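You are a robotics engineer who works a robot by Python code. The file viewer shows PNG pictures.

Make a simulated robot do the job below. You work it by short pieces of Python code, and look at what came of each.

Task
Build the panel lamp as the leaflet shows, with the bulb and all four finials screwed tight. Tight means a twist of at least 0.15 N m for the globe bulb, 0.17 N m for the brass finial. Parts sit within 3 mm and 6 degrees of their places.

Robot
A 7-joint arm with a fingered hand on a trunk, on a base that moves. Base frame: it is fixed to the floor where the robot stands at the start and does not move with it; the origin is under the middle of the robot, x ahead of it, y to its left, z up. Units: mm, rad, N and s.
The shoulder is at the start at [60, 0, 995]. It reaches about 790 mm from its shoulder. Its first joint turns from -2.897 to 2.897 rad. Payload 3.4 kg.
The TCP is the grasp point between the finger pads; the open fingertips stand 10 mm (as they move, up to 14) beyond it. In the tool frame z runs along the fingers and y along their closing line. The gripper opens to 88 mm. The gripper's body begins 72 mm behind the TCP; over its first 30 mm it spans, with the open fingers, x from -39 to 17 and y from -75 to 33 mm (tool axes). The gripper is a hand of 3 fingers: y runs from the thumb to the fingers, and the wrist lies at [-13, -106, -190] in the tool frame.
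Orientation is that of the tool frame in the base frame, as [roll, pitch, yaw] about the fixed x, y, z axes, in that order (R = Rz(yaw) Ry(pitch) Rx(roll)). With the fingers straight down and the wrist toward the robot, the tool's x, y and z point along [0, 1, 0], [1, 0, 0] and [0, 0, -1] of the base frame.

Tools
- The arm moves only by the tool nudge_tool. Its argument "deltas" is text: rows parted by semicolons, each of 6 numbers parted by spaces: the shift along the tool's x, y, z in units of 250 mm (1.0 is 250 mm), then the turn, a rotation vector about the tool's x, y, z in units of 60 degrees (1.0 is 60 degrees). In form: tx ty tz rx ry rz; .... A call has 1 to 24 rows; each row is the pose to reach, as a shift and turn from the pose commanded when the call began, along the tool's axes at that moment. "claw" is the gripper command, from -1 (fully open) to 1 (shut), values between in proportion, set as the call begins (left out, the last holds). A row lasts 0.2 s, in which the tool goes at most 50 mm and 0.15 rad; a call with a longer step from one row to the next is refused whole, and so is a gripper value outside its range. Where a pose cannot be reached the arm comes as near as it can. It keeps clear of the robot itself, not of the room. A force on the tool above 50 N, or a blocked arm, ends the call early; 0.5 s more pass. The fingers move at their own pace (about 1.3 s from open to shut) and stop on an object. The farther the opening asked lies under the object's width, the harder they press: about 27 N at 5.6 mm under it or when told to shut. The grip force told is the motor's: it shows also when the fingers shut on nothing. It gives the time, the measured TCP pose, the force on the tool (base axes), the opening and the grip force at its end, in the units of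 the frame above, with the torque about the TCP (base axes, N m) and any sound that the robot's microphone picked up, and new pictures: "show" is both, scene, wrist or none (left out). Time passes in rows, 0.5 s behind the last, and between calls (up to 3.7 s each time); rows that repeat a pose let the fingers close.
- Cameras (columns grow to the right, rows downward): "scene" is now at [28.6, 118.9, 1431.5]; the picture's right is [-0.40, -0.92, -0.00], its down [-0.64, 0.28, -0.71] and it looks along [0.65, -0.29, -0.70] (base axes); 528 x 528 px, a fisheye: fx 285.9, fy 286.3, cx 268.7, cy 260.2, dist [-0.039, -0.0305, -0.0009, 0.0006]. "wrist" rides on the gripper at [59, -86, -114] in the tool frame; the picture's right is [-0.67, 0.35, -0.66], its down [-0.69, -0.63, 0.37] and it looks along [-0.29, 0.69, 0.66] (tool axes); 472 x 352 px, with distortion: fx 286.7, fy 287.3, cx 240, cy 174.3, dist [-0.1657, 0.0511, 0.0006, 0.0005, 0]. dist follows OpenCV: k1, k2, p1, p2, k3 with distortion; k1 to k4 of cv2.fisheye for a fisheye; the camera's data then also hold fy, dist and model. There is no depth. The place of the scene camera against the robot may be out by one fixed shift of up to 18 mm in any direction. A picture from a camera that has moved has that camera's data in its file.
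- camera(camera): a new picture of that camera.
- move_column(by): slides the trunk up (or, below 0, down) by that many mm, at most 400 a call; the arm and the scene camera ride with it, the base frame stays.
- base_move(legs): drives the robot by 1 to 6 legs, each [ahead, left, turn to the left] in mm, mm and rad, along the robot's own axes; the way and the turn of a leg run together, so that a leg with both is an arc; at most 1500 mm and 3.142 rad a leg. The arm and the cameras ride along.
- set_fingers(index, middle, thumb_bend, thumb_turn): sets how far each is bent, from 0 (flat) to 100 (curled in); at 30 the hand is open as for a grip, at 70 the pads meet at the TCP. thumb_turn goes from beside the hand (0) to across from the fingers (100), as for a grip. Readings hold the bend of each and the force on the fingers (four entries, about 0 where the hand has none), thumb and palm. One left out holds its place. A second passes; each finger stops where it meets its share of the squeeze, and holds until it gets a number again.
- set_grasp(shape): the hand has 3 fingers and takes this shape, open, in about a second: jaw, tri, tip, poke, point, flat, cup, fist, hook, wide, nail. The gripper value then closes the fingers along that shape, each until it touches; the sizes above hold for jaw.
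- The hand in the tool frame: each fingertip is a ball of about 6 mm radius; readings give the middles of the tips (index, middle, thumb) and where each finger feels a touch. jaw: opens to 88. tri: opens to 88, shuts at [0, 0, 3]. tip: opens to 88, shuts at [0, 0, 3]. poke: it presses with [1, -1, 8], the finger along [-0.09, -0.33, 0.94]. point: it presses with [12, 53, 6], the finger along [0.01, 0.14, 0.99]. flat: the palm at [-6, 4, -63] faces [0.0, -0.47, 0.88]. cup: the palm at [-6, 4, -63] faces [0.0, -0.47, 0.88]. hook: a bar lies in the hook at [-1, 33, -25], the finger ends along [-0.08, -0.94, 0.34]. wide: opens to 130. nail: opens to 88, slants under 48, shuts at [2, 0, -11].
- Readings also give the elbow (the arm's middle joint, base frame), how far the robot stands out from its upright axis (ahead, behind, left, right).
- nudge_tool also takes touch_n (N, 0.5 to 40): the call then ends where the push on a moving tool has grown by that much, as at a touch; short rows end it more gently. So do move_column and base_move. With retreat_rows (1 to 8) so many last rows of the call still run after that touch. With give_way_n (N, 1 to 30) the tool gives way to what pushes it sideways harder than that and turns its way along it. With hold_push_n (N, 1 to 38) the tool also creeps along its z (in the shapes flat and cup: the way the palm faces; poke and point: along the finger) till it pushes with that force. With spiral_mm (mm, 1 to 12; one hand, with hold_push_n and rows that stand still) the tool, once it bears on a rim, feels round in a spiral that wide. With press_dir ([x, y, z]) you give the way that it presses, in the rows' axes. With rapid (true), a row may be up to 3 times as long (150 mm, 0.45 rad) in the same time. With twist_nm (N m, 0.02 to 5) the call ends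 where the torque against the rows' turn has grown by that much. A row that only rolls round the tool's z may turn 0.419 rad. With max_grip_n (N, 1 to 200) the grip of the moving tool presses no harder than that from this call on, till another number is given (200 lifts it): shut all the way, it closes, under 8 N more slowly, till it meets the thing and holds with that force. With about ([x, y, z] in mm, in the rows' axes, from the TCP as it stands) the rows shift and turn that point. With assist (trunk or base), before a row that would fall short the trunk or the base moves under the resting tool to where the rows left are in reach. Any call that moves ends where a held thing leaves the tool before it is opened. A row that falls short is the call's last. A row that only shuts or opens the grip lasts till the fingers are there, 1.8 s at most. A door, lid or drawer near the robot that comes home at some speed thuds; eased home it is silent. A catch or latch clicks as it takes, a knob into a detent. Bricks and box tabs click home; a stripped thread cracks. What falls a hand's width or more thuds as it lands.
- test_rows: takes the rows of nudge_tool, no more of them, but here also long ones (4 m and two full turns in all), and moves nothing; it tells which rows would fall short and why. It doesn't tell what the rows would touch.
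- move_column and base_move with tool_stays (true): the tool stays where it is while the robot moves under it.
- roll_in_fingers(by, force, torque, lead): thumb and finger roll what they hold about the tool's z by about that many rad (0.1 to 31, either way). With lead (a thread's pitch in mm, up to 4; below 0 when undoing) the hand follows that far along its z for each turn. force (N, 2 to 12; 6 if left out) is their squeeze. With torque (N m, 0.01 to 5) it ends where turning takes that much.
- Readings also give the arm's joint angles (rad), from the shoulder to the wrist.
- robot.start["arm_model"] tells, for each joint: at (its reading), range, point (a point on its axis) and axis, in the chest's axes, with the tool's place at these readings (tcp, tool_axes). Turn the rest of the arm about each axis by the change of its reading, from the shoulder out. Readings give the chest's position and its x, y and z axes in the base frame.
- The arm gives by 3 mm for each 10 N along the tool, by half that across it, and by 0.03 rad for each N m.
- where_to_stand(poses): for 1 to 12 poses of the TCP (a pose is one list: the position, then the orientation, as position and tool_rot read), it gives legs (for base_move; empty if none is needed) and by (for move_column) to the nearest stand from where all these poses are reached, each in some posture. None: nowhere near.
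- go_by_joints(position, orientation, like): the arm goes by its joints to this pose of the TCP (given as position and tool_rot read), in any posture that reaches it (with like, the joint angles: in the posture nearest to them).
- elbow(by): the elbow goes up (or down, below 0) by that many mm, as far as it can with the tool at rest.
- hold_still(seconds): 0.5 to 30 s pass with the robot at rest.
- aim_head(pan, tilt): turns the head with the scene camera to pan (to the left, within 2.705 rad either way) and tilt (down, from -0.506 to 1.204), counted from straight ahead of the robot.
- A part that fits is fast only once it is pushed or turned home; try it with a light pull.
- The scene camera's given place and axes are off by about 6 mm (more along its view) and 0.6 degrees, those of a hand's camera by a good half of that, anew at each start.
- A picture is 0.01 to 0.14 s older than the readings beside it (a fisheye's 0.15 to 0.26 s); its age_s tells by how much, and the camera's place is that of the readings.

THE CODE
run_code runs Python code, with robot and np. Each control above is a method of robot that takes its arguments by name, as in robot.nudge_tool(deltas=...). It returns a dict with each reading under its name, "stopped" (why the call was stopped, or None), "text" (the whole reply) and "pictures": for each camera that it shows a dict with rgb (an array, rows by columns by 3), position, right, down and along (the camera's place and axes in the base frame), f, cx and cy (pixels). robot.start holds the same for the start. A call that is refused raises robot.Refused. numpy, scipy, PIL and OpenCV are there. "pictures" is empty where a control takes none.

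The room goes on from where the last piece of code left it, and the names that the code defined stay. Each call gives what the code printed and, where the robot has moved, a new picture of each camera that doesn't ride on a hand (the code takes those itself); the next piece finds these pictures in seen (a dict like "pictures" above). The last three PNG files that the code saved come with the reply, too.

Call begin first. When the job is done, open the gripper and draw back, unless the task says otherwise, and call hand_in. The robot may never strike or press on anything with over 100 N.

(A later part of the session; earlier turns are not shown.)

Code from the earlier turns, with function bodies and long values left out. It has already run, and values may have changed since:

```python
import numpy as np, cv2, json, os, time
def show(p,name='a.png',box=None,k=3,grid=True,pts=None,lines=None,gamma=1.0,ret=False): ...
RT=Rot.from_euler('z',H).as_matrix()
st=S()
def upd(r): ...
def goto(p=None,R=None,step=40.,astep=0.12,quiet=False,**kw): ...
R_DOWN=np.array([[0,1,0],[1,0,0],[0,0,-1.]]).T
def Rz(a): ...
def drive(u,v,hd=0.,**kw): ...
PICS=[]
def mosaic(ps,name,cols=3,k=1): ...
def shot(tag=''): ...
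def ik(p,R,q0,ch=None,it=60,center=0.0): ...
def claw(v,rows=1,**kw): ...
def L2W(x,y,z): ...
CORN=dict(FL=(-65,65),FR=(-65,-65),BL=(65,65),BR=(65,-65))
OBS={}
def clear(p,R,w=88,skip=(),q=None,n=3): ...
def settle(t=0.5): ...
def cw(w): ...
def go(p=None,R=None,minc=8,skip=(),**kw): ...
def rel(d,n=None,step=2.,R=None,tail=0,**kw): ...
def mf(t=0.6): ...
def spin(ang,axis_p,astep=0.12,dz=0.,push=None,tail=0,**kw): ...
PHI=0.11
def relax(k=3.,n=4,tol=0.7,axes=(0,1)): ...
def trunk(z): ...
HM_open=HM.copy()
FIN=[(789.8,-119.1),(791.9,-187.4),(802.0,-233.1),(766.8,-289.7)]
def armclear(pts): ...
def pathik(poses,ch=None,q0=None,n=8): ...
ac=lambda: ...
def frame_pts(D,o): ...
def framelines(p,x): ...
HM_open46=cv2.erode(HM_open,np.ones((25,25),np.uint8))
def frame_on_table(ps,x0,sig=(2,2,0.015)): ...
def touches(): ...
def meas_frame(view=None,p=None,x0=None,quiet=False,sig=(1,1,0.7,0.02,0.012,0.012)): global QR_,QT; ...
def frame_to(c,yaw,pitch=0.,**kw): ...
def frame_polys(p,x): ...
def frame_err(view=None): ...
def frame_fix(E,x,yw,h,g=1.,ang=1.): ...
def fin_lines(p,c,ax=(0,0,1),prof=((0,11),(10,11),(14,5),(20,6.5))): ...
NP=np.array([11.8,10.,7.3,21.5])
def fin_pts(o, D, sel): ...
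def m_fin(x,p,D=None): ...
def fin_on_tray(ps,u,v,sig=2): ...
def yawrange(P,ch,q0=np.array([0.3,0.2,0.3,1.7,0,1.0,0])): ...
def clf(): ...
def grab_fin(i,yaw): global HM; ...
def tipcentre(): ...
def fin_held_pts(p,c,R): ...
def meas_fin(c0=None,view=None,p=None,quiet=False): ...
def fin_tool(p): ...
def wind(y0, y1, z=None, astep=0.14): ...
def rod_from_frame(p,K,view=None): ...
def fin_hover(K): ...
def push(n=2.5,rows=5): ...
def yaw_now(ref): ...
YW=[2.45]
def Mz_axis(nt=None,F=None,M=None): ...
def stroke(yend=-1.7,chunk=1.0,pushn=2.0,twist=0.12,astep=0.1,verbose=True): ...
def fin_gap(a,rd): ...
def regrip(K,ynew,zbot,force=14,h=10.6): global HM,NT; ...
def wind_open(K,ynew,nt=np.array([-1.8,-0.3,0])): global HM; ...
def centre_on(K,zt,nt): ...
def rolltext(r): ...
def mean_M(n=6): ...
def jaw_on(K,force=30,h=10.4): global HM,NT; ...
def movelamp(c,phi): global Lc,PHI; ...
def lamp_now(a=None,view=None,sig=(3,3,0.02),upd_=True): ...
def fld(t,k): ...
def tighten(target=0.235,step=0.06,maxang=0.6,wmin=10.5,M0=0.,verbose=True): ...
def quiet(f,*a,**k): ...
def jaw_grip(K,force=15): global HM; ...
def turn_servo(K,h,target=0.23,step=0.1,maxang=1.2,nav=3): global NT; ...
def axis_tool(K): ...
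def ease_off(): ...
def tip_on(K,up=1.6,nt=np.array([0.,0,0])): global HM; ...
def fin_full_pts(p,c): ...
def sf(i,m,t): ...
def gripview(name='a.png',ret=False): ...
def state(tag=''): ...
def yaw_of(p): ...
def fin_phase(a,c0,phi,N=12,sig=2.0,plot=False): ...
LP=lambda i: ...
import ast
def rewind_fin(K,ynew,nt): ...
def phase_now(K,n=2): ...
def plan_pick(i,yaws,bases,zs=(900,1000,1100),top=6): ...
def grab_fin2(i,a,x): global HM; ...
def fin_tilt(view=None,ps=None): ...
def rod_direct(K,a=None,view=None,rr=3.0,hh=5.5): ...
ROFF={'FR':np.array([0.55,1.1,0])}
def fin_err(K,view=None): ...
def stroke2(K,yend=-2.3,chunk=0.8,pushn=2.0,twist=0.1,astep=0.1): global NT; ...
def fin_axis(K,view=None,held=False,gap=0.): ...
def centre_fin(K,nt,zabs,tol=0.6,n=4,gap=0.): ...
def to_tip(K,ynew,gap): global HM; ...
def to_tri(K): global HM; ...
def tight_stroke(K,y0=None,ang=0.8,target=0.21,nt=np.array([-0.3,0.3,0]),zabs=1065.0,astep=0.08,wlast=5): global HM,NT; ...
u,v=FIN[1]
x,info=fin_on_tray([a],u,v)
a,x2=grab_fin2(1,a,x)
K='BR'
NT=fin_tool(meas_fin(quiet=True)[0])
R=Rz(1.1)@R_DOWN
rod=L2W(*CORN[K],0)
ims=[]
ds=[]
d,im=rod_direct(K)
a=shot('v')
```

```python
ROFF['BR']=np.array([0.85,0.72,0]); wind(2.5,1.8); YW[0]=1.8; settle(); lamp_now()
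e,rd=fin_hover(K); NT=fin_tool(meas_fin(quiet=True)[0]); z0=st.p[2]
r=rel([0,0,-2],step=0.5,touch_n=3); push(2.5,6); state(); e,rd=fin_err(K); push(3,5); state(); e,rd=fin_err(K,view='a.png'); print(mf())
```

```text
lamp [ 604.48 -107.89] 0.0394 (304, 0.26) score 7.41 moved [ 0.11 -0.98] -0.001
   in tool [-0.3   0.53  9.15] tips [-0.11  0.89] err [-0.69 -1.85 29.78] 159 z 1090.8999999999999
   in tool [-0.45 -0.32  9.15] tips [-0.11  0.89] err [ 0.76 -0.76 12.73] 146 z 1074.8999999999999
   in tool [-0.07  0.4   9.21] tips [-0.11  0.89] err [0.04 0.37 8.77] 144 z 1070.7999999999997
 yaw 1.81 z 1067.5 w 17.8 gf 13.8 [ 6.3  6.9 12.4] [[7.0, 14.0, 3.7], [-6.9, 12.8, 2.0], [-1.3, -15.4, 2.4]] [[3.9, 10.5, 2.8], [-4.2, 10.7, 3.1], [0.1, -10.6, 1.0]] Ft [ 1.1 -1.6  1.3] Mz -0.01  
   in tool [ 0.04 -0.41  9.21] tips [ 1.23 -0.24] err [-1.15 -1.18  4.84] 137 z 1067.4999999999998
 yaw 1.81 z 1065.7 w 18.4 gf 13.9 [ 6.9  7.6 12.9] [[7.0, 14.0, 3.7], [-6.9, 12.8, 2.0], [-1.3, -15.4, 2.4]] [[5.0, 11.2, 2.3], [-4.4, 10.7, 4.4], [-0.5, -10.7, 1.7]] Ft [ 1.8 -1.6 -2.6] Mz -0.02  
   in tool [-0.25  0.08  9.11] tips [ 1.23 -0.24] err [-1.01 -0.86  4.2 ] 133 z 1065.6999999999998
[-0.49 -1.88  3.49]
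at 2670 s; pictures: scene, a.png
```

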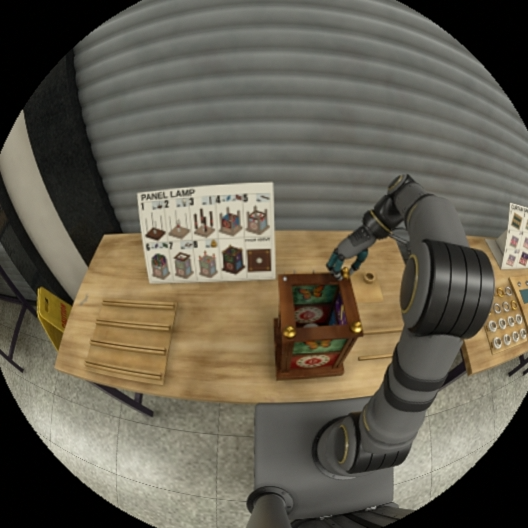

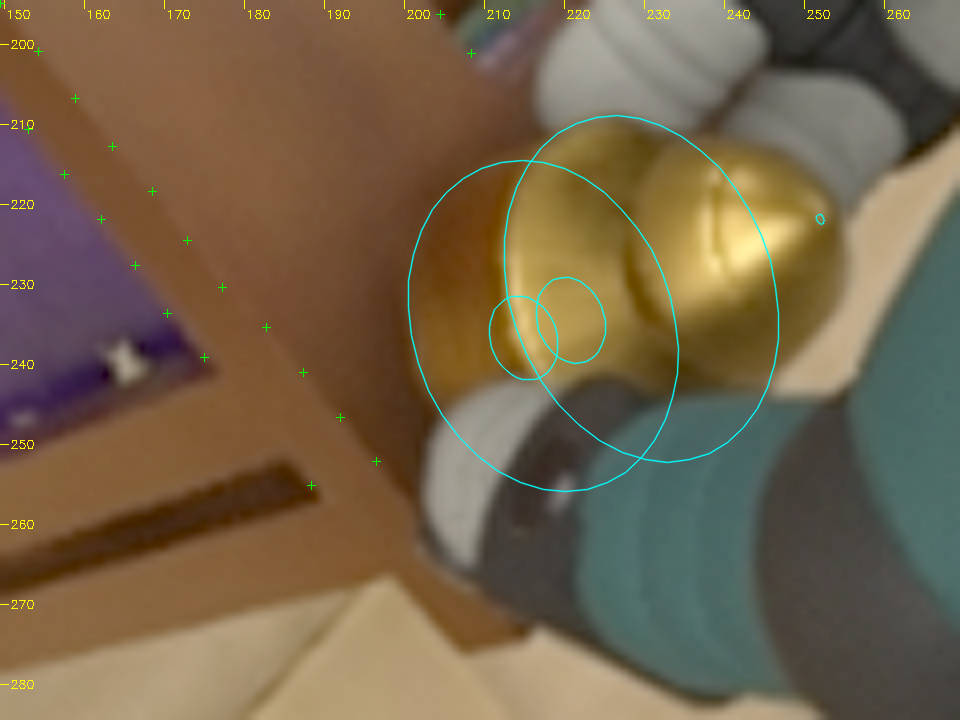

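```python
relax(k=4,tol=1.0,n=2); NT=np.array([-0.1,0.0,9.2]); r=spin(0.68,st.p+st.R@[NT[0],NT[1],0],astep=0.1,push=2.5); YW[0]=yaw_now(2.5); state(); relax(k=4,tol=1.0,n=2)
r=stroke2(K,yend=-2.2); print(st.q,ac())
def pull_test():
    F=mf(); out=[]
    for i in range(4):
        r=rel([0,0,0.9],n=2,tail=2); F=(mf()+mf())/2; out.append((round(st.p[2],1),F.round(1)))
        if F[2]<-2: break
    print('pull',out); held=F[2]<-2
    if held: rel([0,0,-0.9],n=1,tail=1)
    return held
if r is None: print(pull_test())
```

```text
relaxed [ 0.8  -1.96  1.61] [ 672.46 -168.89 1065.8 ]
 yaw 2.48 z 1065.3 w 17.8 gf 14.4 [ 5.5  9.4 16. ] [[6.1, 13.8, 2.5], [-6.5, 14.3, 3.3], [4.4, -13.1, 2.0]] [[6.5, 11.1, 3.2], [-5.0, 11.1, 2.4], [2.8, -9.5, 0.8]] Ft [ 3.3  0.4 -2.8] Mz -0.15  
relaxed [-1.36 -1.91  0.92] [ 672.17 -170.53 1065.2 ]
yaw 1.69 z 1065.7 Ft [ 4.6 -2.5 -0.4] Mz 0.050 fin in tool [-4.3  2.2  9.1] err [ 0.  -0.1  3.4] w 17.3 [ 2.3  7.5 11. ]  
[ 0.09  0.28 -0.22  1.72  0.64  1.48 -2.17] (153, 'mfinFR')
at 2679 s; pictures: scene
```

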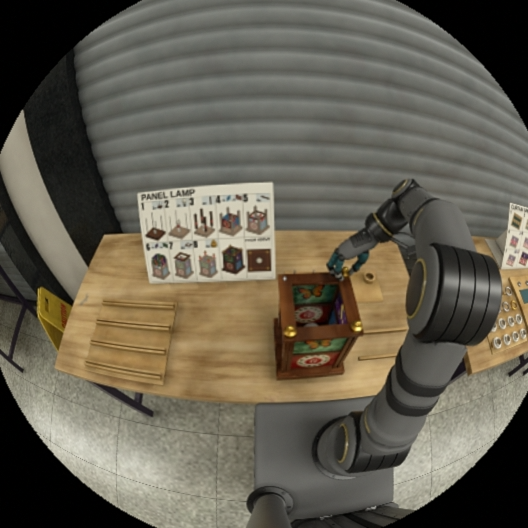

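```python
state(); claw(cw(42),rows=5); state(); HM=HM_open46; lamp_now(); print(fin_axis(K,view='a.png',gap=3.4))
```

```text
yaw 1.69 z 1065.7 w 17.3 gf 14.0 [ 2.3  7.5 11. ] [[7.9, 12.3, 2.3], [-6.2, 16.4, 3.0], [-3.5, -12.9, 2.2]] [[5.8, 8.0, 3.2], [-5.8, 12.1, 3.6], [-4.5, -10.1, 0.7]] Ft [ 4.6 -2.5 -0.4] Mz 0.05  
 yaw 1.69 z 1064.5 w 41.9 gf 0.0 [0.  0.1 0. ] [[7.8, 27.8, 3.4], [-7.1, 27.1, 2.7], [-0.5, -28.2, 2.2]]  Ft [ 0.1  0.1 -0.4] Mz -0.01  
lamp [ 605.04 -108.72] 0.0491 (239, 0.38) score 7.71 moved [ 0.55 -0.83] 0.010
(array([-3.28,  1.31, 11.7 ]), array([-3.41,  1.  , 11.7 ]), 105, (85, 0.17))
at 2682 s; pictures: scene, a.png
```

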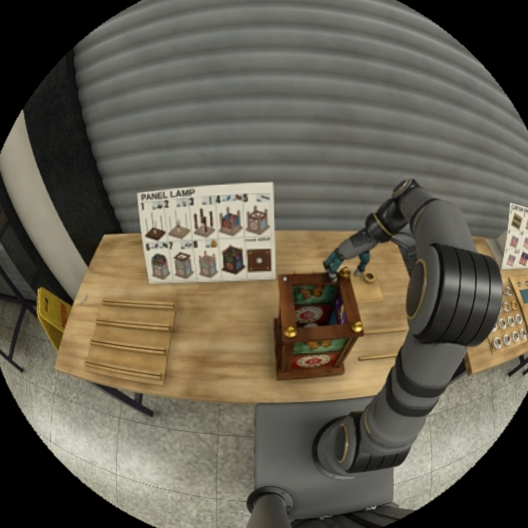

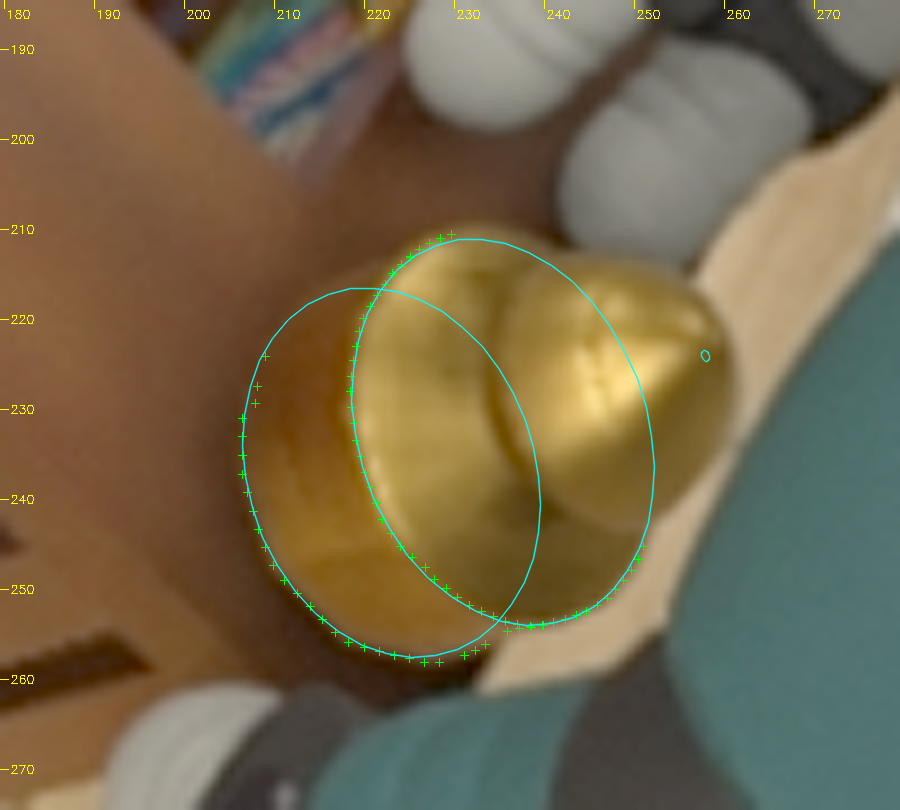

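```python
t=centre_fin(K,np.array([0.1,0.2,0]),1066.8,gap=3.4,n=5); claw(cw(9),rows=7,max_grip_n=13); state(); HM=HM_open
a=shot('fin held'); rd,_=quiet(rod_from_frame,a,K); p_,c=meas_fin(rd+ROFF[K]+[0,0,3.4],p=a); NT=fin_tool(p_)-[0.3,0.4,0]; YW[0]=yaw_now(1.7)
if abs(NT[0])<2 and st.w>14:
    r=stroke2(K,yend=-1.5); print(st.q,ac())
    if r is None: print(pull_test())
```

```text
frame [-3.3  1.3 11.7] 106 finial [-3.4  1.  11.7] (88, 0.17) z 1064.5
   frame [ 0.2  1.8 14.9] 125 finial [ 0.   1.3 14.9] (89, 0.24) z 1067.7
   frame [ 0.9 -0.3 13.2] 126 finial [ 0.7 -0.8 13.2] (90, 0.26) z 1066.0
   frame [ 0.8  0.1 13.5] 129 finial [ 0.6 -0.3 13.5] (90, 0.24) z 1066.3
   frame [-0.7  0.9 14.6] 116 finial [-0.9  0.5 14.6] (92, 0.21) z 1067.4
 yaw 1.69 z 1067.2 w 19.5 gf 13.2 [ 4.8  5.1 10.6] [[6.6, 12.7, 2.9], [-6.2, 14.8, 2.0], [0.7, -15.4, 2.3]] [[6.0, 10.1, 1.7], [-5.9, 11.2, 2.1], [-0.2, -11.0, 0.6]] Ft [ 0.3 -0.8  0.1] Mz -0.01  
finial [ 673.81 -169.13 1055.69] in tool [-0.94  0.79 10.73] (57, 0.27) tips say (array([-2.08, -0.15]), np.float64(15.504350575155177))
yaw 0.88 z 1066.8 Ft [-0.7 -1.9 -2.9] Mz -0.007 fin in tool [-1.4  1.5 10.6] err [0.9 0.3 2.5] w 19.0 [ 4.7  5.7 11.5]  
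yaw 0.09 z 1066.6 Ft [-1.  -3.  -2.6] Mz 0.055 fin in tool [-1.5  1.5 10.6] err [ 0.9 -0.5  2. ] w 19.2 [ 3.2  5.5 11.4]  
yaw -0.71 z 1066.4 Ft [-0.5 -0.9 -0.2] Mz 0.012 fin in tool [-1.5  2.1 10.6] err [ 0.  -0.2  3.3] w 19.1 [ 3.9  6.6 10.9]  
yaw -1.50 z 1065.5 Ft [-1.2  0.1 -3. ] Mz 0.031 fin in tool [-2.1  2.4 10.8] err [-0.6 -1.8  1.2] w 18.7 [ 3.7  7.1 10.6]  
[ 1.68 -0.41  1.78  1.92 -0.27  1.18  1.72] (147, 'frameB')
pull [(np.float64(1065.6), array([-0.8,  0.4,  0.9])), (np.float64(1065.5), array([-1.7,  0.8, -0.2])), (np.float64(1065.9), array([-2.3,  0.6,  0.1])), (np.float64(1066.5), array([ 0.2,  2.4, -4.2]))]
True
at 2713 s; pictures: scene
```

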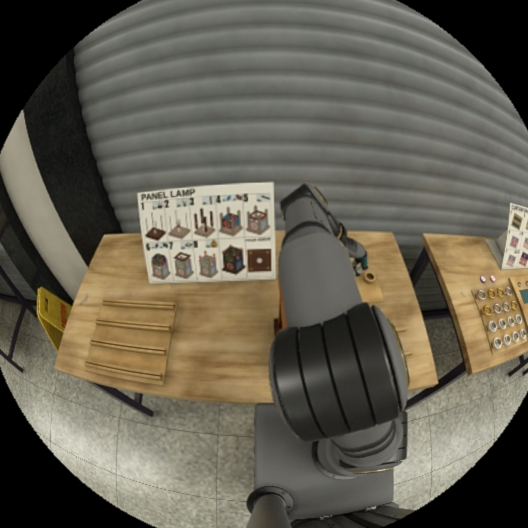

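```python
to_tip(K,1.7,3.0); tf,tc,n_,info=fin_axis(K,gap=3.0); print(tf,tc)
if np.hypot(*(0.5*(tf+tc))[:2])<1.3:
    r=upd(robot.roll_in_fingers(by=9.4,force=8,torque=0.06,lead=1.0)); rolltext(r); print(fin_axis(K,gap=1.5,view='a.png'))
```

```text
lamp [ 605.94 -107.88] 0.0488 (264, 0.24) score 7.84 moved [0.9  0.83] -0.000
   frame [ 0.9  0.6 26.3] 131 finial [ 0.8  0.3 26.3] (92, 0.3) z 1079.1
   frame [-0.6  0.1 14.4] 112 finial [-0.6 -0.3 14.4] (91, 0.18) z 1067.2
   frame [ 0.5 -0.7 13.2] 114 finial [ 0.4 -1.2 13.2] (87, 0.2) z 1066.0
   frame [ 0.  -0.2 13. ] 112 finial [ 0.  -0.6 13. ] (91, 0.2) z 1065.8
   frame [-2.3  0.3 14.2] 101 finial [-0.4  0.1 14.2] (92, 0.18) z 1067.0
[-2.12  0.36 14.2 ] [-0.44  0.05 14.2 ]
position: [557.3, -415.6, 1067.0] | force: [0.1, 0.5, -0.3] | mean force: [0.11, 1.23, 0.04] | moment: [-0.01, -0.01, -0.01] | grip_width: 25.0 | gripper_force: 0.1 | finger forces: [0.1, 0.1, 0.0, 0.1, 0.0, 0.1] | fingertips: [[4.3, 18.7, 3.8], [-7.2, -1.4, -43.2], [-4.1, -19.4, 3.3]] | fingers rolled: 9.529 | strokes: 14
(array([-0.2 ,  1.47, 14.2 ]), array([-0.32,  1.05, 14.2 ]), 114, (87, 0.24))
at 2763 s; pictures: scene, a.png
```

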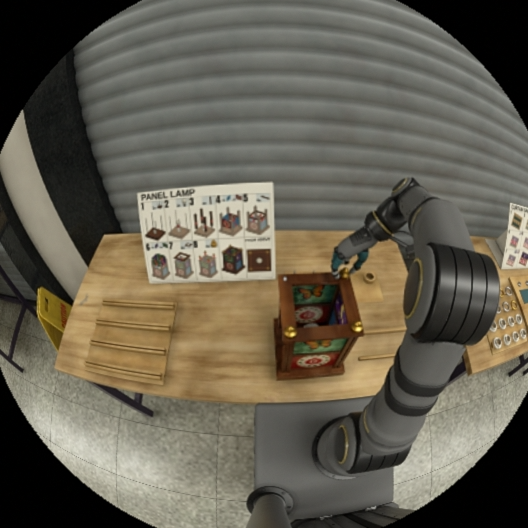

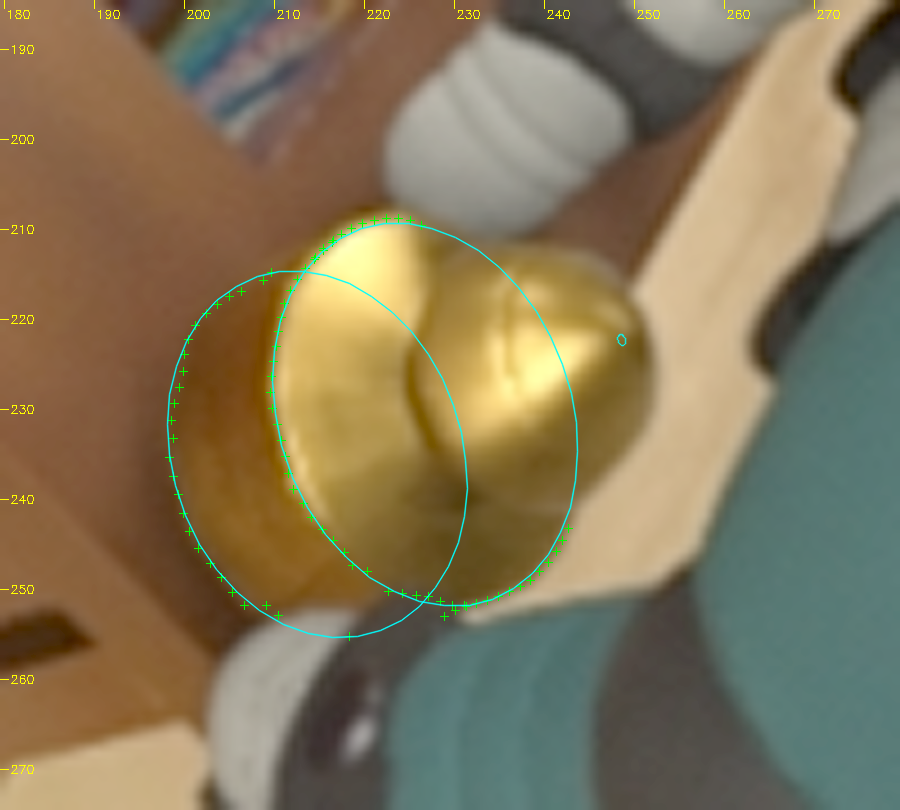

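```python
t=centre_fin(K,np.zeros(3),1065.2,gap=1.5,n=3,tol=0.8)
r=upd(robot.roll_in_fingers(by=13,force=8,torque=0.06,lead=1.0)); rolltext(r); print(fin_axis(K,gap=0,view='a.png'))
```

```text
frame [-0.2  1.5 14.2] 114 finial [-0.3  1.1 14.2] (87, 0.22) z 1067.0
   frame [ 0.3  0.2 12.5] 115 finial [ 0.2 -0.  12.5] (78, 0.33) z 1065.3
position: [556.3, -414.3, 1063.4] | force: [-0.2, -0.9, 0.5] | mean force: [-0.06, -0.78, 0.25] | moment: [-0.03, 0.01, 0.03] | grip_width: 27.5 | gripper_force: 0.0 | finger forces: [0.0, 0.0, 0.0, 0.0, 0.1, 0.0] | fingertips: [[-0.6, 19.4, 3.1], [-6.7, -2.1, -43.9], [0.8, -21.7, 2.8]] | fingers rolled: 11.537 | strokes: 16 | stopped: the twist at the wrist rose to the torque asked for
(array([-0.11, -0.83, 10.6 ]), array([-0.05, -0.93, 10.6 ]), 113, (72, 0.29))
at 2799 s; pictures: scene, a.png
```

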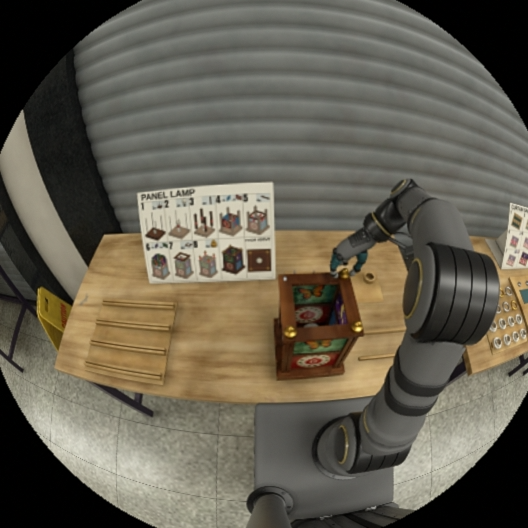

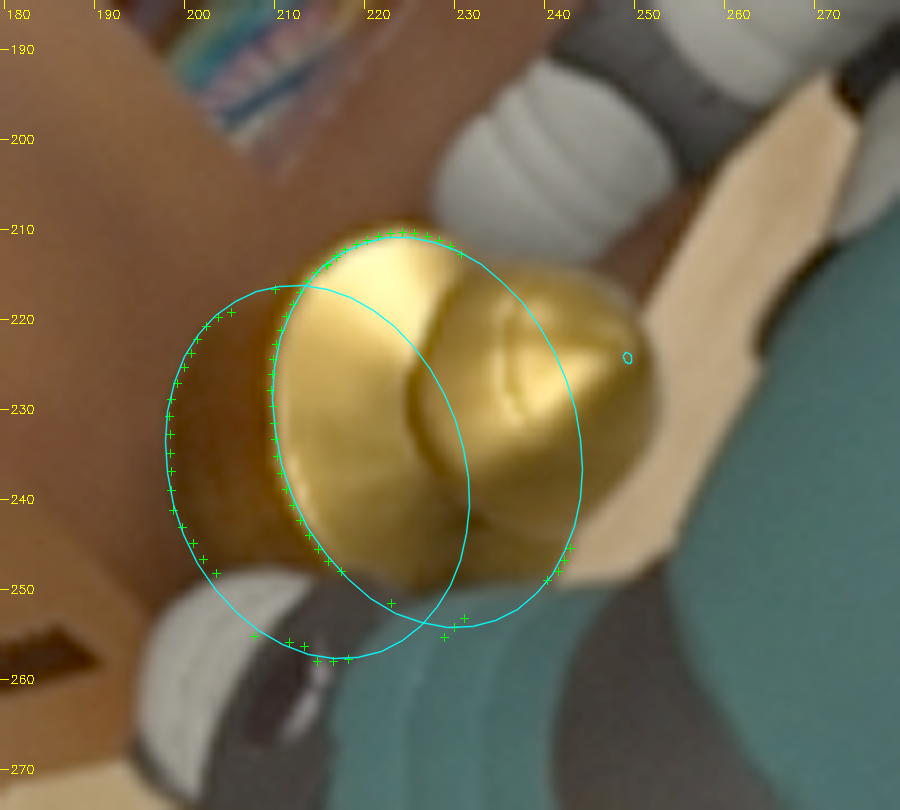

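```python
OBS['mfinBR']=(L2W(*CORN['BR'],1058),L2W(*CORN['BR'],1071),12)
to_tri(K); r=tight_stroke(K,y0=1.7,ang=0.6,nt=np.array([0.0,0.3,0]))
```

```text
centred [-0.25  0.84 12.7 ]
13 yaw 1.71 z 1065.2 w 14.5 gf 10.0 [ 6.7  7.7 14.6] [[6.7, 13.9, 3.0], [-8.2, 13.7, 2.3], [0.5, -14.0, 1.5]] [[6.4, 10.7, 3.1], [-6.6, 10.3, 3.1], [-0.1, -10.7, 0.2]] Ft [-0.6 -1.3 -0.1] Mz -0.05  
    [ 0.17  1.98 12.4 ] [ 0.05  1.73 12.4 ]
hard M0 0.030 yaw 1.71 z 1065.0 w 13.7 gf 27.0 [12.5 11.7 25. ] [[5.9, 14.3, 2.8], [-9.4, 12.2, 2.5], [-1.6, -14.5, 2.0]] [[4.8, 10.7, 3.6], [-6.6, 9.6, 4.6], [-1.0, -11.4, 1.1]] Ft [ 0.5 -1.5  0.5] Mz 0.03  
    [-0.42  1.63 12.2 ] [-0.52  1.6  12.2 ]
END yaw 1.12 z 1064.6 w 12.0 gf 26.8 [15.2 12.1 28.5] [[7.5, 13.4, 2.5], [-8.9, 13.3, 3.6], [-1.9, -13.8, 2.0]] [[5.7, 10.2, 2.3], [-8.0, 9.7, 2.9], [-1.3, -10.5, 1.7]] Ft [-1.8 -1.  -0.9] Mz 0.19 stopped in row 8: the torque grew by the amount asked; the commanded pose is now the measu 
   turned -0.58 stopped in row 8: the torque grew by the amount asked; the commanded pose is now the measured one ['moment: [-0.02, 0.02, 0.19]'] [-0.72  1.45 11.8 ]
lamp [ 604.15 -109.13] 0.0475 (206, 0.29) score 8.23 moved [-1.79 -1.24] -0.001
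phase [(0.41, 0.07), (0.38, 0.07), (0.39, 0.06)] -> [(0.12, 0.07), (0.11, 0.09), (0.11, 0.08)] [-0.91 -0.1   9.9 ]
at 2818 s; pictures: scene
```

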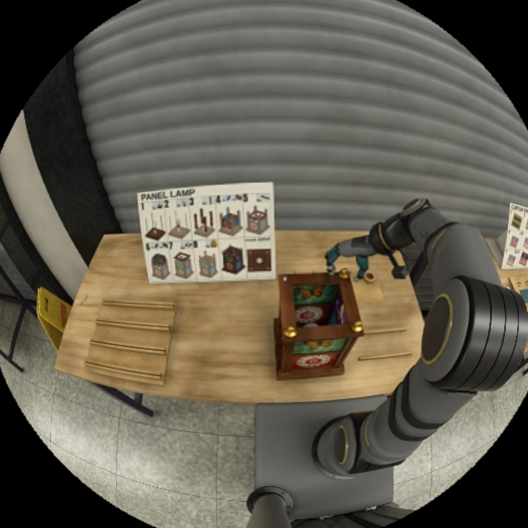

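```python
r=tight_stroke(K,y0=1.6,ang=0.65,target=0.225,nt=np.array([0.0,0.3,0]))
```

```text
centred [ 0.64  0.3  12.  ]
13 yaw 1.60 z 1064.3 w 16.7 gf 11.6 [ 6.9  7.7 13. ] [[8.0, 14.0, 2.5], [-7.7, 13.7, 3.1], [0.0, -15.4, 2.4]] [[5.5, 12.0, 2.6], [-5.0, 9.9, 4.0], [1.5, -10.7, 0.8]] Ft [-0.8 -1.8 -0. ] Mz -0.02  
    [ 0.72  0.91 11.5 ] [ 0.52  0.84 11.5 ]
hard M0 0.042 yaw 1.60 z 1063.6 w 14.5 gf 26.9 [13.  10.4 24.5] [[7.3, 13.6, 2.7], [-10.3, 11.8, 3.4], [-1.4, -14.5, 1.9]] [[5.1, 10.4, 2.7], [-6.7, 9.8, 3.8], [-0.7, -10.7, 1.0]] Ft [ 1.3 -1.8 -0.3] Mz 0.02  
    [-0.35  1.32 10.8 ] [-0.6  1.  10.8]
END yaw 0.96 z 1062.5 w 12.7 gf 27.2 [22.1 10.4 27.9] [[5.8, 13.3, 3.4], [-9.6, 11.0, 2.9], [-5.5, -13.2, 1.0]] [[4.7, 11.0, 2.6], [-6.5, 9.6, 4.3], [-4.8, -10.4, -0.1]] Ft [-3.8 -0.2 -0. ] Mz 0.20  
   turned -0.64 None ['moment: [0.1, -0.09, 0.2]'] [0.61 0.17 9.7 ]
lamp [ 605.3  -108.78] 0.0485 (197, 0.18) score 7.59 moved [1.15 0.35] 0.001
phase [(0.11, 0.11), (0.1, 0.09), (0.13, 0.12)] -> [(0.07, 0.11), (0.07, 0.15), (0.09, 0.12)] [-1.07  0.02 11.7 ]
at 2834 s; pictures: scene
```

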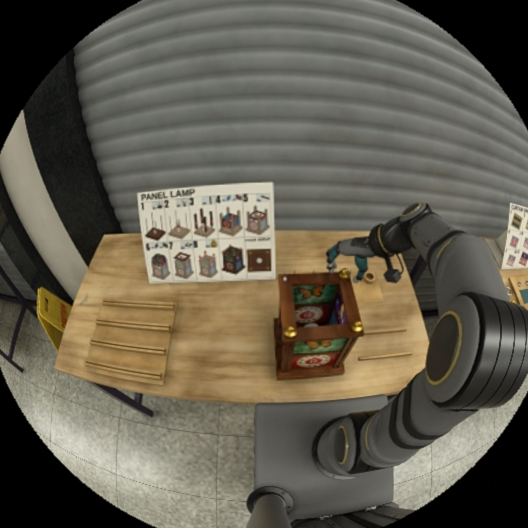

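```python
r=tight_stroke(K,y0=1.3,ang=0.55,target=0.22,nt=np.array([0.6,0.5,0]),zabs=1065.3)
```

```text
centred [ 0.32  0.82 12.8 ]
13 yaw 1.29 z 1064.3 w 17.0 gf 15.3 [ 7.7  5.  14.4] [[7.6, 14.7, 3.0], [-8.5, 13.0, 1.5], [-1.2, -14.0, 1.2]] [[5.6, 11.4, 2.1], [-5.7, 10.2, 0.6], [-0.6, -10.3, 1.2]] Ft [ 1.1 -2.5  0.4] Mz 0.00  
    [ 0.54  1.67 11.5 ] [ 0.53  1.68 11.5 ]
hard M0 -0.027 yaw 1.29 z 1064.7 w 14.9 gf 26.6 [13.4 11.9 24.8] [[8.1, 14.1, 3.2], [-7.4, 12.6, 2.5], [-0.6, -14.3, 2.0]] [[7.1, 10.9, 2.4], [-5.2, 10.2, 4.3], [-0.2, -10.5, 0.5]] Ft [-1.1 -2.1  0.2] Mz -0.02  
    [ 1.09  1.48 11.9 ] [ 1.09  1.47 11.9 ]
END yaw 0.75 z 1066.2 w 11.8 gf 27.2 [7.6 0.  8.2] [[1.7, 15.0, 3.2], [-7.7, 2.2, -1.9], [1.7, -5.6, -0.1]] [[3.9, 14.0, 5.1], -, [3.5, -5.2, -2.3]] Ft [-15.7   2.9  -2.9] Mz -0.27  
   turned -0.55 None ['moment: [-0.18, -0.51, -0.27]'] [ 7.06  5.02 13.4 ]
lamp [ 604.78 -107.02] 0.0673 (155, 0.17) score 7.13 moved [-0.52  1.76] 0.019
phase [(0.09, 0.08), (0.07, 0.06), (0.08, 0.07)] -> [(0.05, 0.08), (0.02, 0.11), (0.03, 0.11)] [ 4.51  5.07 15.2 ]
at 2850 s; pictures: scene
```

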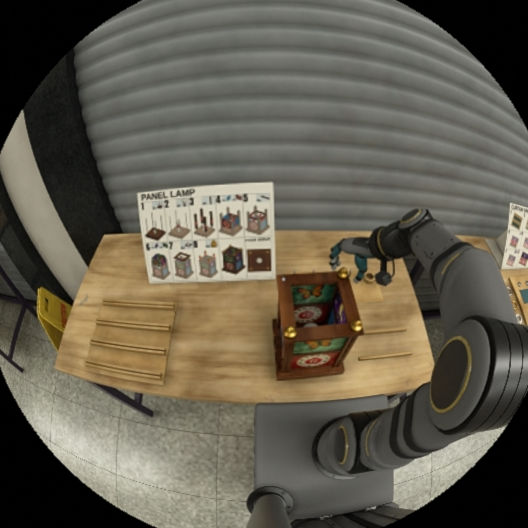

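```python
state(); rel([0,0,30],step=4,touch_n=3); a=shot('lamp'); lamp_now(a,view='a.png')
rod=L2W(*CORN[K],0)+ROFF[K]
for y in (1.3,1.6):
    R=Rz(y)@R_DOWN; goto(rod+[0,0,1092],R,quiet=True); goto(rod+[0,0,1066],R,step=5,quiet=True,touch_n=3); YW[0]=y; settle(); print(y,phase_now(K,4),fin_axis(K))
```

```text
yaw 0.74 z 1068.0 w 44.0 gf 0.0 [0. 0. 0.] [[7.9, 27.8, 2.7], [-7.2, 29.8, 3.2], [0.0, -27.3, 3.2]]  Ft [-0.7  0.5  0.6] Mz 0.01  
lamp [ 605.36 -107.31] 0.0685 (194, 0.18) score 8.90 moved [ 0.58 -0.29] 0.001
1.3 [(0.52, 0.07), (0.0, 0.06), (0.52, 0.07), (0.52, 0.08)] (array([-0.34,  0.48, 14.1 ]), array([-0.48,  0.31, 14.1 ]), 151, (85, 0.23))
1.6 [(0.06, 0.06), (0.05, 0.06), (0.07, 0.06), (0.07, 0.05)] (array([ 0.22,  0.84, 14.  ]), array([ 0.13,  0.49, 14.  ]), 135, (86, 0.21))
at 2859 s; pictures: scene, a.png
```

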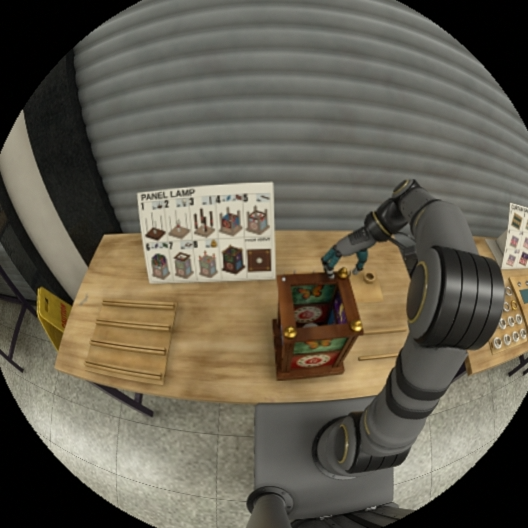

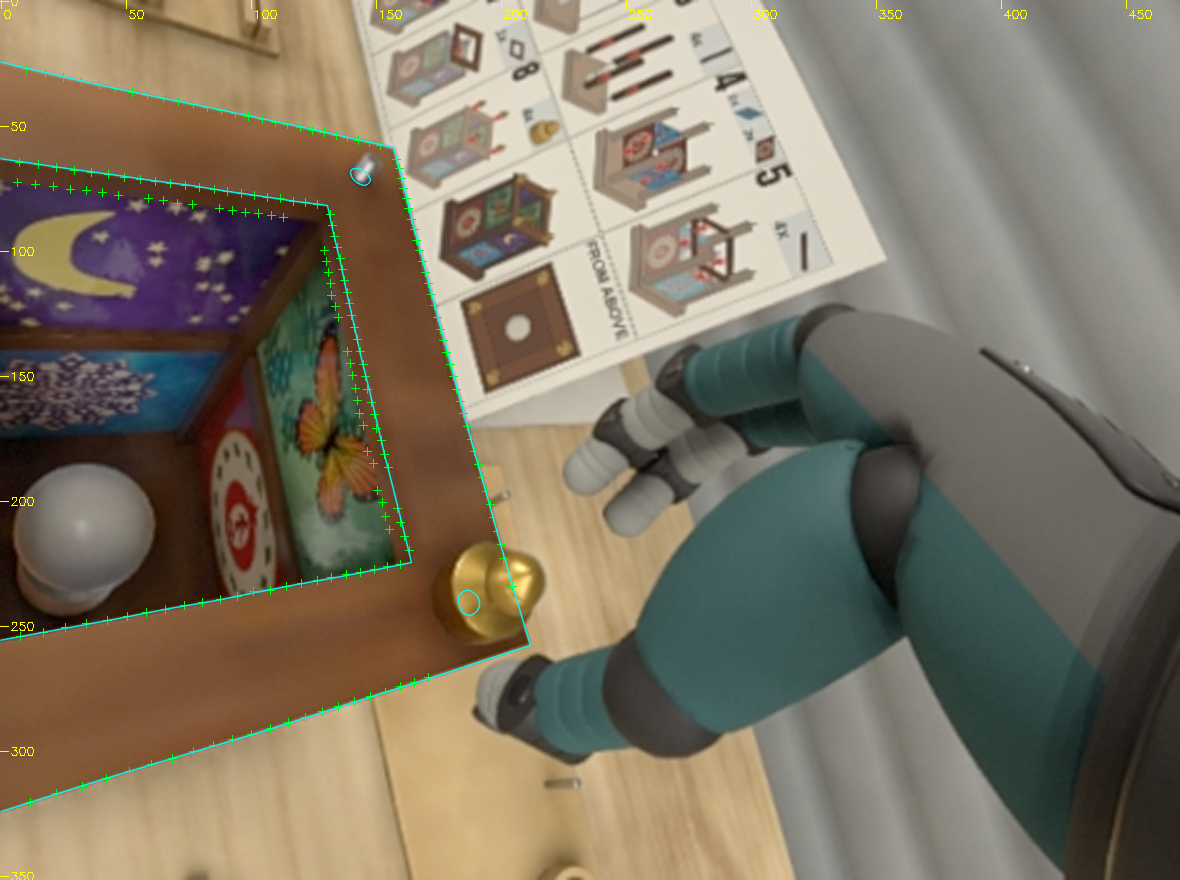

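```python
rel([0,0,40],step=5,touch_n=4); go(st.p+[30,0,35],Rz(1.6)@R_DOWN,quiet=True,minc=-5); claw(cw(36),rows=2,max_grip_n=15)
plan_pick(0,(1.5,1.7,1.9),[(253,-165),(190,-280)],zs=(1000,1050,1110))
u,v=FIN[0]
for y in (1.5,1.7,1.9): print(y,pathik([(np.array([u,v,1135.]),Rz(y)@R_DOWN),(np.array([u,v,839.]),Rz(y)@R_DOWN)]))
```

```text
yaw 1.5 hand (30, 'postBR', 28)
      (253, -165, 1110) (22, 'mfinBR') 0.87 491 [ 0.51  1.11  0.59  1.34  0.16  0.87 -1.81]
      (190, -280, 1110) (27, 'frameB') 0.67 553 [ 0.19  1.39  0.74  0.8  -0.09  0.99 -1.49]
yaw 1.7 hand (44, 'pin0', 1)
      (253, -165, 1110) (18, 'mfinBR') 0.7 512 [ 0.46  1.17  0.59  1.19  0.09  1.05 -1.91]
      (253, -165, 1050) (11, 'mfinBR') 0.56 524 [ 0.45  1.02  0.56  1.24  0.17  1.13 -1.88]
yaw 1.9 hand (40, 'pin1', 11)
      (253, -165, 1110) (13, 'mfinBR') 0.53 531 [ 0.4   1.25  0.59  1.04  0.02  1.22 -2.02]
      (253, -165, 1050) (6, 'mfinBR') 0.39 543 [ 0.4   1.1   0.57  1.09  0.09  1.3  -1.99]
1.5 (array([ 0.06,  1.01, -0.11,  1.33,  0.89,  1.05, -2.17]), np.float64(0.0), (-4, 'mfinBR'), 493)
1.7 (array([ 0.05,  1.09, -0.11,  1.18,  0.8 ,  1.2 , -2.23]), np.float64(0.0), (-4, 'mfinBR'), 513)
1.9 (array([ 0.04,  1.17, -0.12,  1.02,  0.71,  1.34, -2.3 ]), np.float64(0.0), (-11, 'mfinBR'), 532)
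at 2864 s; pictures: scene
```

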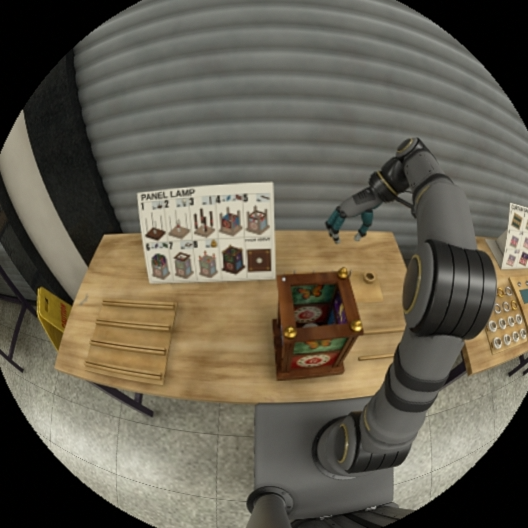

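```python
def scan_stand(yaw,ch):
    out=[]
    for q3 in (-0.6,-0.3,0,0.3,0.6):
        q=np.array([-0.3*q3,0.8,q3,1.4,0.5*np.sign(yaw),0.9,-yaw*1.2])
        for k in range(3):
            q[2]=q3; q,e,pts=ik(np.array([u,v,839.]),Rz(yaw)@R_DOWN,q,ch=ch,it=30)
        out.append('%.1f:%s'%(q[2],armclear(pts)[0] if e<2e-3 else 'x'))
    print(yaw,ch,out,'reach %.0f'%np.linalg.norm(pts[5]-pts[1]),'j6 %.2f'%q[5],clear(np.array([u,v,839.]),Rz(yaw)@R_DOWN,36,skip=('fin0',),n=1))
for yaw,ch in ((1.6,(320,-165,1110)),(1.8,(320,-165,1110)),(1.5,(190,-400,1110)),(-1.6,(255,100,1110)),(-1.6,(255,200,1110)),(-1.6,(320,100,1110)),(-1.6,(320,200,1110)),(-1.8,(320,200,1110)),(-1.8,(320,100,1110)),(-1.6,(320,280,1110))): scan_stand(yaw,ch)
```

```text
1.6 (320, -165, 1110) ['-0.4:9', '-0.2:16', '0.1:23', '0.3:29', '0.5:35'] reach 436 j6 0.81 [(39, 'pin0', 6)]
1.8 (320, -165, 1110) ['-0.4:15', '-0.2:20', '0.0:26', '0.3:31', '0.5:35'] reach 456 j6 0.95 [(43, 'pin1', 11)]
1.5 (190, -400, 1110) ['-0.5:x', '-0.2:x', '0.0:x', '0.3:x', '0.5:x'] reach 575 j6 1.12 [(30, 'postBR', 28)]
-1.6 (255, 100, 1110) ['-0.5:20', '-0.3:16', '-0.1:11', '0.1:5', '0.4:-2'] reach 484 j6 1.03 [(38, 'leafR', 29)]
-1.6 (255, 200, 1110) ['-0.5:27', '-0.3:22', '-0.1:17', '0.1:10', '0.4:2'] reach 517 j6 0.98 [(38, 'leafR', 29)]
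-1.6 (320, 100, 1110) ['-0.5:35', '-0.3:31', '-0.1:26', '0.1:19', '0.4:11'] reach 423 j6 0.93 [(38, 'leafR', 29)]
-1.6 (320, 200, 1110) ['-0.5:40', '-0.3:37', '-0.1:31', '0.1:23', '0.4:13'] reach 459 j6 0.86 [(38, 'leafR', 29)]
-1.8 (320, 200, 1110) ['-0.5:51', '-0.3:46', '-0.1:40', '0.1:33', '0.4:23'] reach 478 j6 1.01 [(24, 'leafR', 29)]
-1.8 (320, 100, 1110) ['-0.5:45', '-0.3:41', '-0.1:36', '0.1:30', '0.4:22'] reach 443 j6 1.06 [(24, 'leafR', 29)]
-1.6 (320, 280, 1110) ['-0.4:41', '-0.3:39', '-0.1:34', '0.1:26', '0.4:17'] reach 501 j6 0.83 [(38, 'leafR', 29)]
at 2864 s; pictures: none, as the robot has not moved
```

```python
for yaw,ch in ((-1.75,(258,150,1110)),(-1.75,(258,200,1110)),(-1.75,(258,250,1110)),(-1.9,(258,150,1110)),(-1.9,(258,200,1110)),(-1.75,(290,200,1110)),(-1.85,(290,200,1110))): scan_stand(yaw,ch)
for t in st.log[::-1]:
    if t and fld(t,'robot x, y, heading'):
        x_,y_,h_=ast.literal_eval(fld(t,'robot x, y, heading')); b=RT.T@np.array([x_,y_,0])
        if b[0]>280: print(b,fld(t,'clock'),fld(t,'chest position'),fld(t,'stands out')); break
ps=[p for p in PICS if p['tag']=='v']; print([(p['id'],p['tp'].round()) for p in ps])
a=ps[-1]; show(a,'a.png',k=2.5,gamma=0.7)
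```

```text
-1.75 (258, 150, 1110) ['-0.5:31', '-0.3:27', '-0.1:21', '0.2:15', '0.4:4'] reach 510 j6 1.11 [(27, 'leafR', 29)]
-1.75 (258, 200, 1110) ['-0.5:34', '-0.3:29', '-0.1:24', '0.2:18', '0.4:8'] reach 529 j6 1.10 [(27, 'leafR', 29)]
-1.75 (258, 250, 1110) ['-0.5:34', '-0.3:31', '-0.1:26', '0.2:21', '0.4:15'] reach 550 j6 1.10 [(27, 'leafR', 29)]
-1.9 (258, 150, 1110) ['-0.5:36', '-0.3:29', '-0.1:22', '0.2:13', '0.4:3'] reach 526 j6 1.23 [(21, 'leafR', 29)]
-1.9 (258, 200, 1110) ['-0.5:38', '-0.3:32', '-0.0:25', '0.2:17', '0.4:7'] reach 544 j6 1.22 [(21, 'leafR', 29)]
-1.75 (290, 200, 1110) ['-0.5:42', '-0.3:37', '-0.1:31', '0.1:24', '0.4:15'] reach 500 j6 1.03 [(27, 'leafR', 29)]
-1.85 (290, 200, 1110) ['-0.5:46', '-0.3:41', '-0.1:36', '0.2:27', '0.4:15'] reach 510 j6 1.11 [(22, 'leafR', 29)]
[ 320.48 -149.85    0.  ] 1214.0 [232.8, -265.2, 1111.2] [664.0, 271.0, 275.0, 279.0]
[(743, array([ 548., -179., 1090.])), (896, array([ 673., -170., 1092.]))]
at 2864 s; pictures: a.png
```

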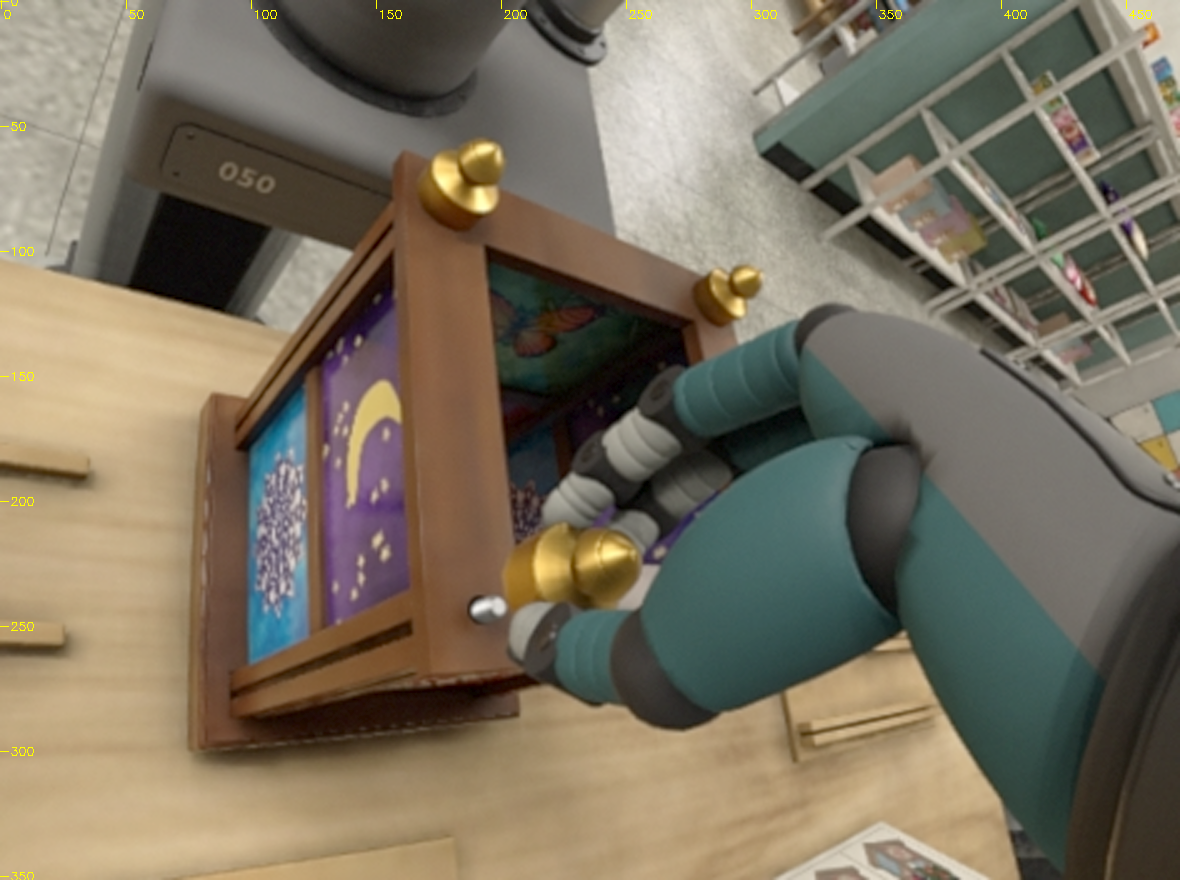

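```python
drive(250,20); drive(256,200); R=Rz(-1.75)@R_DOWN
W=[(np.array([760,80,1150.]),Rz(0.5)@R_DOWN),(np.array([790,-40,1150.]),Rz(-0.6)@R_DOWN),(np.array([u,v,1140.]),R)]
print(pathik(W), pathik(W+[(np.array([u,v,839.]),R)]))
for p_,R_ in W: go(p_,R_,quiet=True); print(st.q,ac())
print(pathik([(np.array([u,v,839.]),R)]))
```

```text
base [243.44  20.09   0.01] None
base [259.98 202.52   0.01] None
(array([ 0.13,  0.96, -0.99,  0.62,  0.2 ,  1.47,  1.08]), np.float64(0.0), (181, 'mfinFL'), 565) (array([-0.01,  1.34, -0.88,  1.07,  0.27,  0.82,  1.33]), np.float64(0.0), (43, 'frameB'), 527)
[ 0.14  0.21 -0.41  1.54  0.7   1.12 -1.24] (237, 'frameB')
[-0.04  0.35 -0.67  1.42  0.24  0.8  -0.04] (238, 'frameB')
goto err 3.5 0.003 p [ 791.  -122.  1138.4] z [ 0.  0. -1.] y [-0.18 -0.98 -0.  ] F [-0.1  0.5  0.3] M [-0.   -0.02 -0.01] w 35.3 gf 0.0 stop None
[ 0.15  0.98 -0.98  0.59  0.21  1.48  1.08] (179, 'mfinFL')
(array([-0.01,  1.34, -0.87,  1.08,  0.27,  0.82,  1.34]), np.float64(0.0), (43, 'frameB'), 526)
at 2875 s; pictures: scene
```

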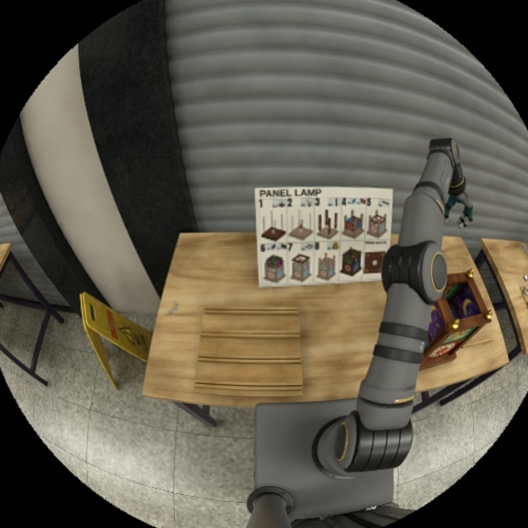

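```python
for z in (1050,960,885):
    r=go([u,v,z],R,quiet=True,minc=6,touch_n=5 if z<1000 else 8); print(z,ac(),st.q,r.get('stopped'),clear(st.p,st.R,36,n=2))
    if r.get('stopped') or ac()[0]<20: break
settle(); HM=HM_open46; a=shot('fin'); x,info=fin_on_tray([a],u,v); print(x,info,pathik([(np.array([u,v,838.]),R)]))
show(a,'a.png',k=2.2,lines=fin_lines(a,x,prof=((0,NP[0]),(NP[1],NP[0]))))
```

```text
1050 (153, 'frameB') [-0.02  0.98 -0.97  0.99  0.18  1.18  1.16] None [(72, 'frameB', 6), (72, 'frameR', 6)]
960 (95, 'frameB') [-0.06  1.11 -0.96  1.11  0.24  0.99  1.21] None [(64, 'frameB', 16), (69, 'wallB1020', 16)]
885 (55, 'frameB') [-0.03  1.24 -0.91  1.11  0.27  0.89  1.28] None [(25, 'fin0', 2), (51, 'leafR', 29)]
[ 789.01 -117.55  828.95] (44, 0.14) (array([-0.02,  1.35, -0.89,  1.08,  0.29,  0.82,  1.33]), np.float64(0.0), (43, 'frameB'), 526)
at 2887 s; pictures: scene, a.png
```

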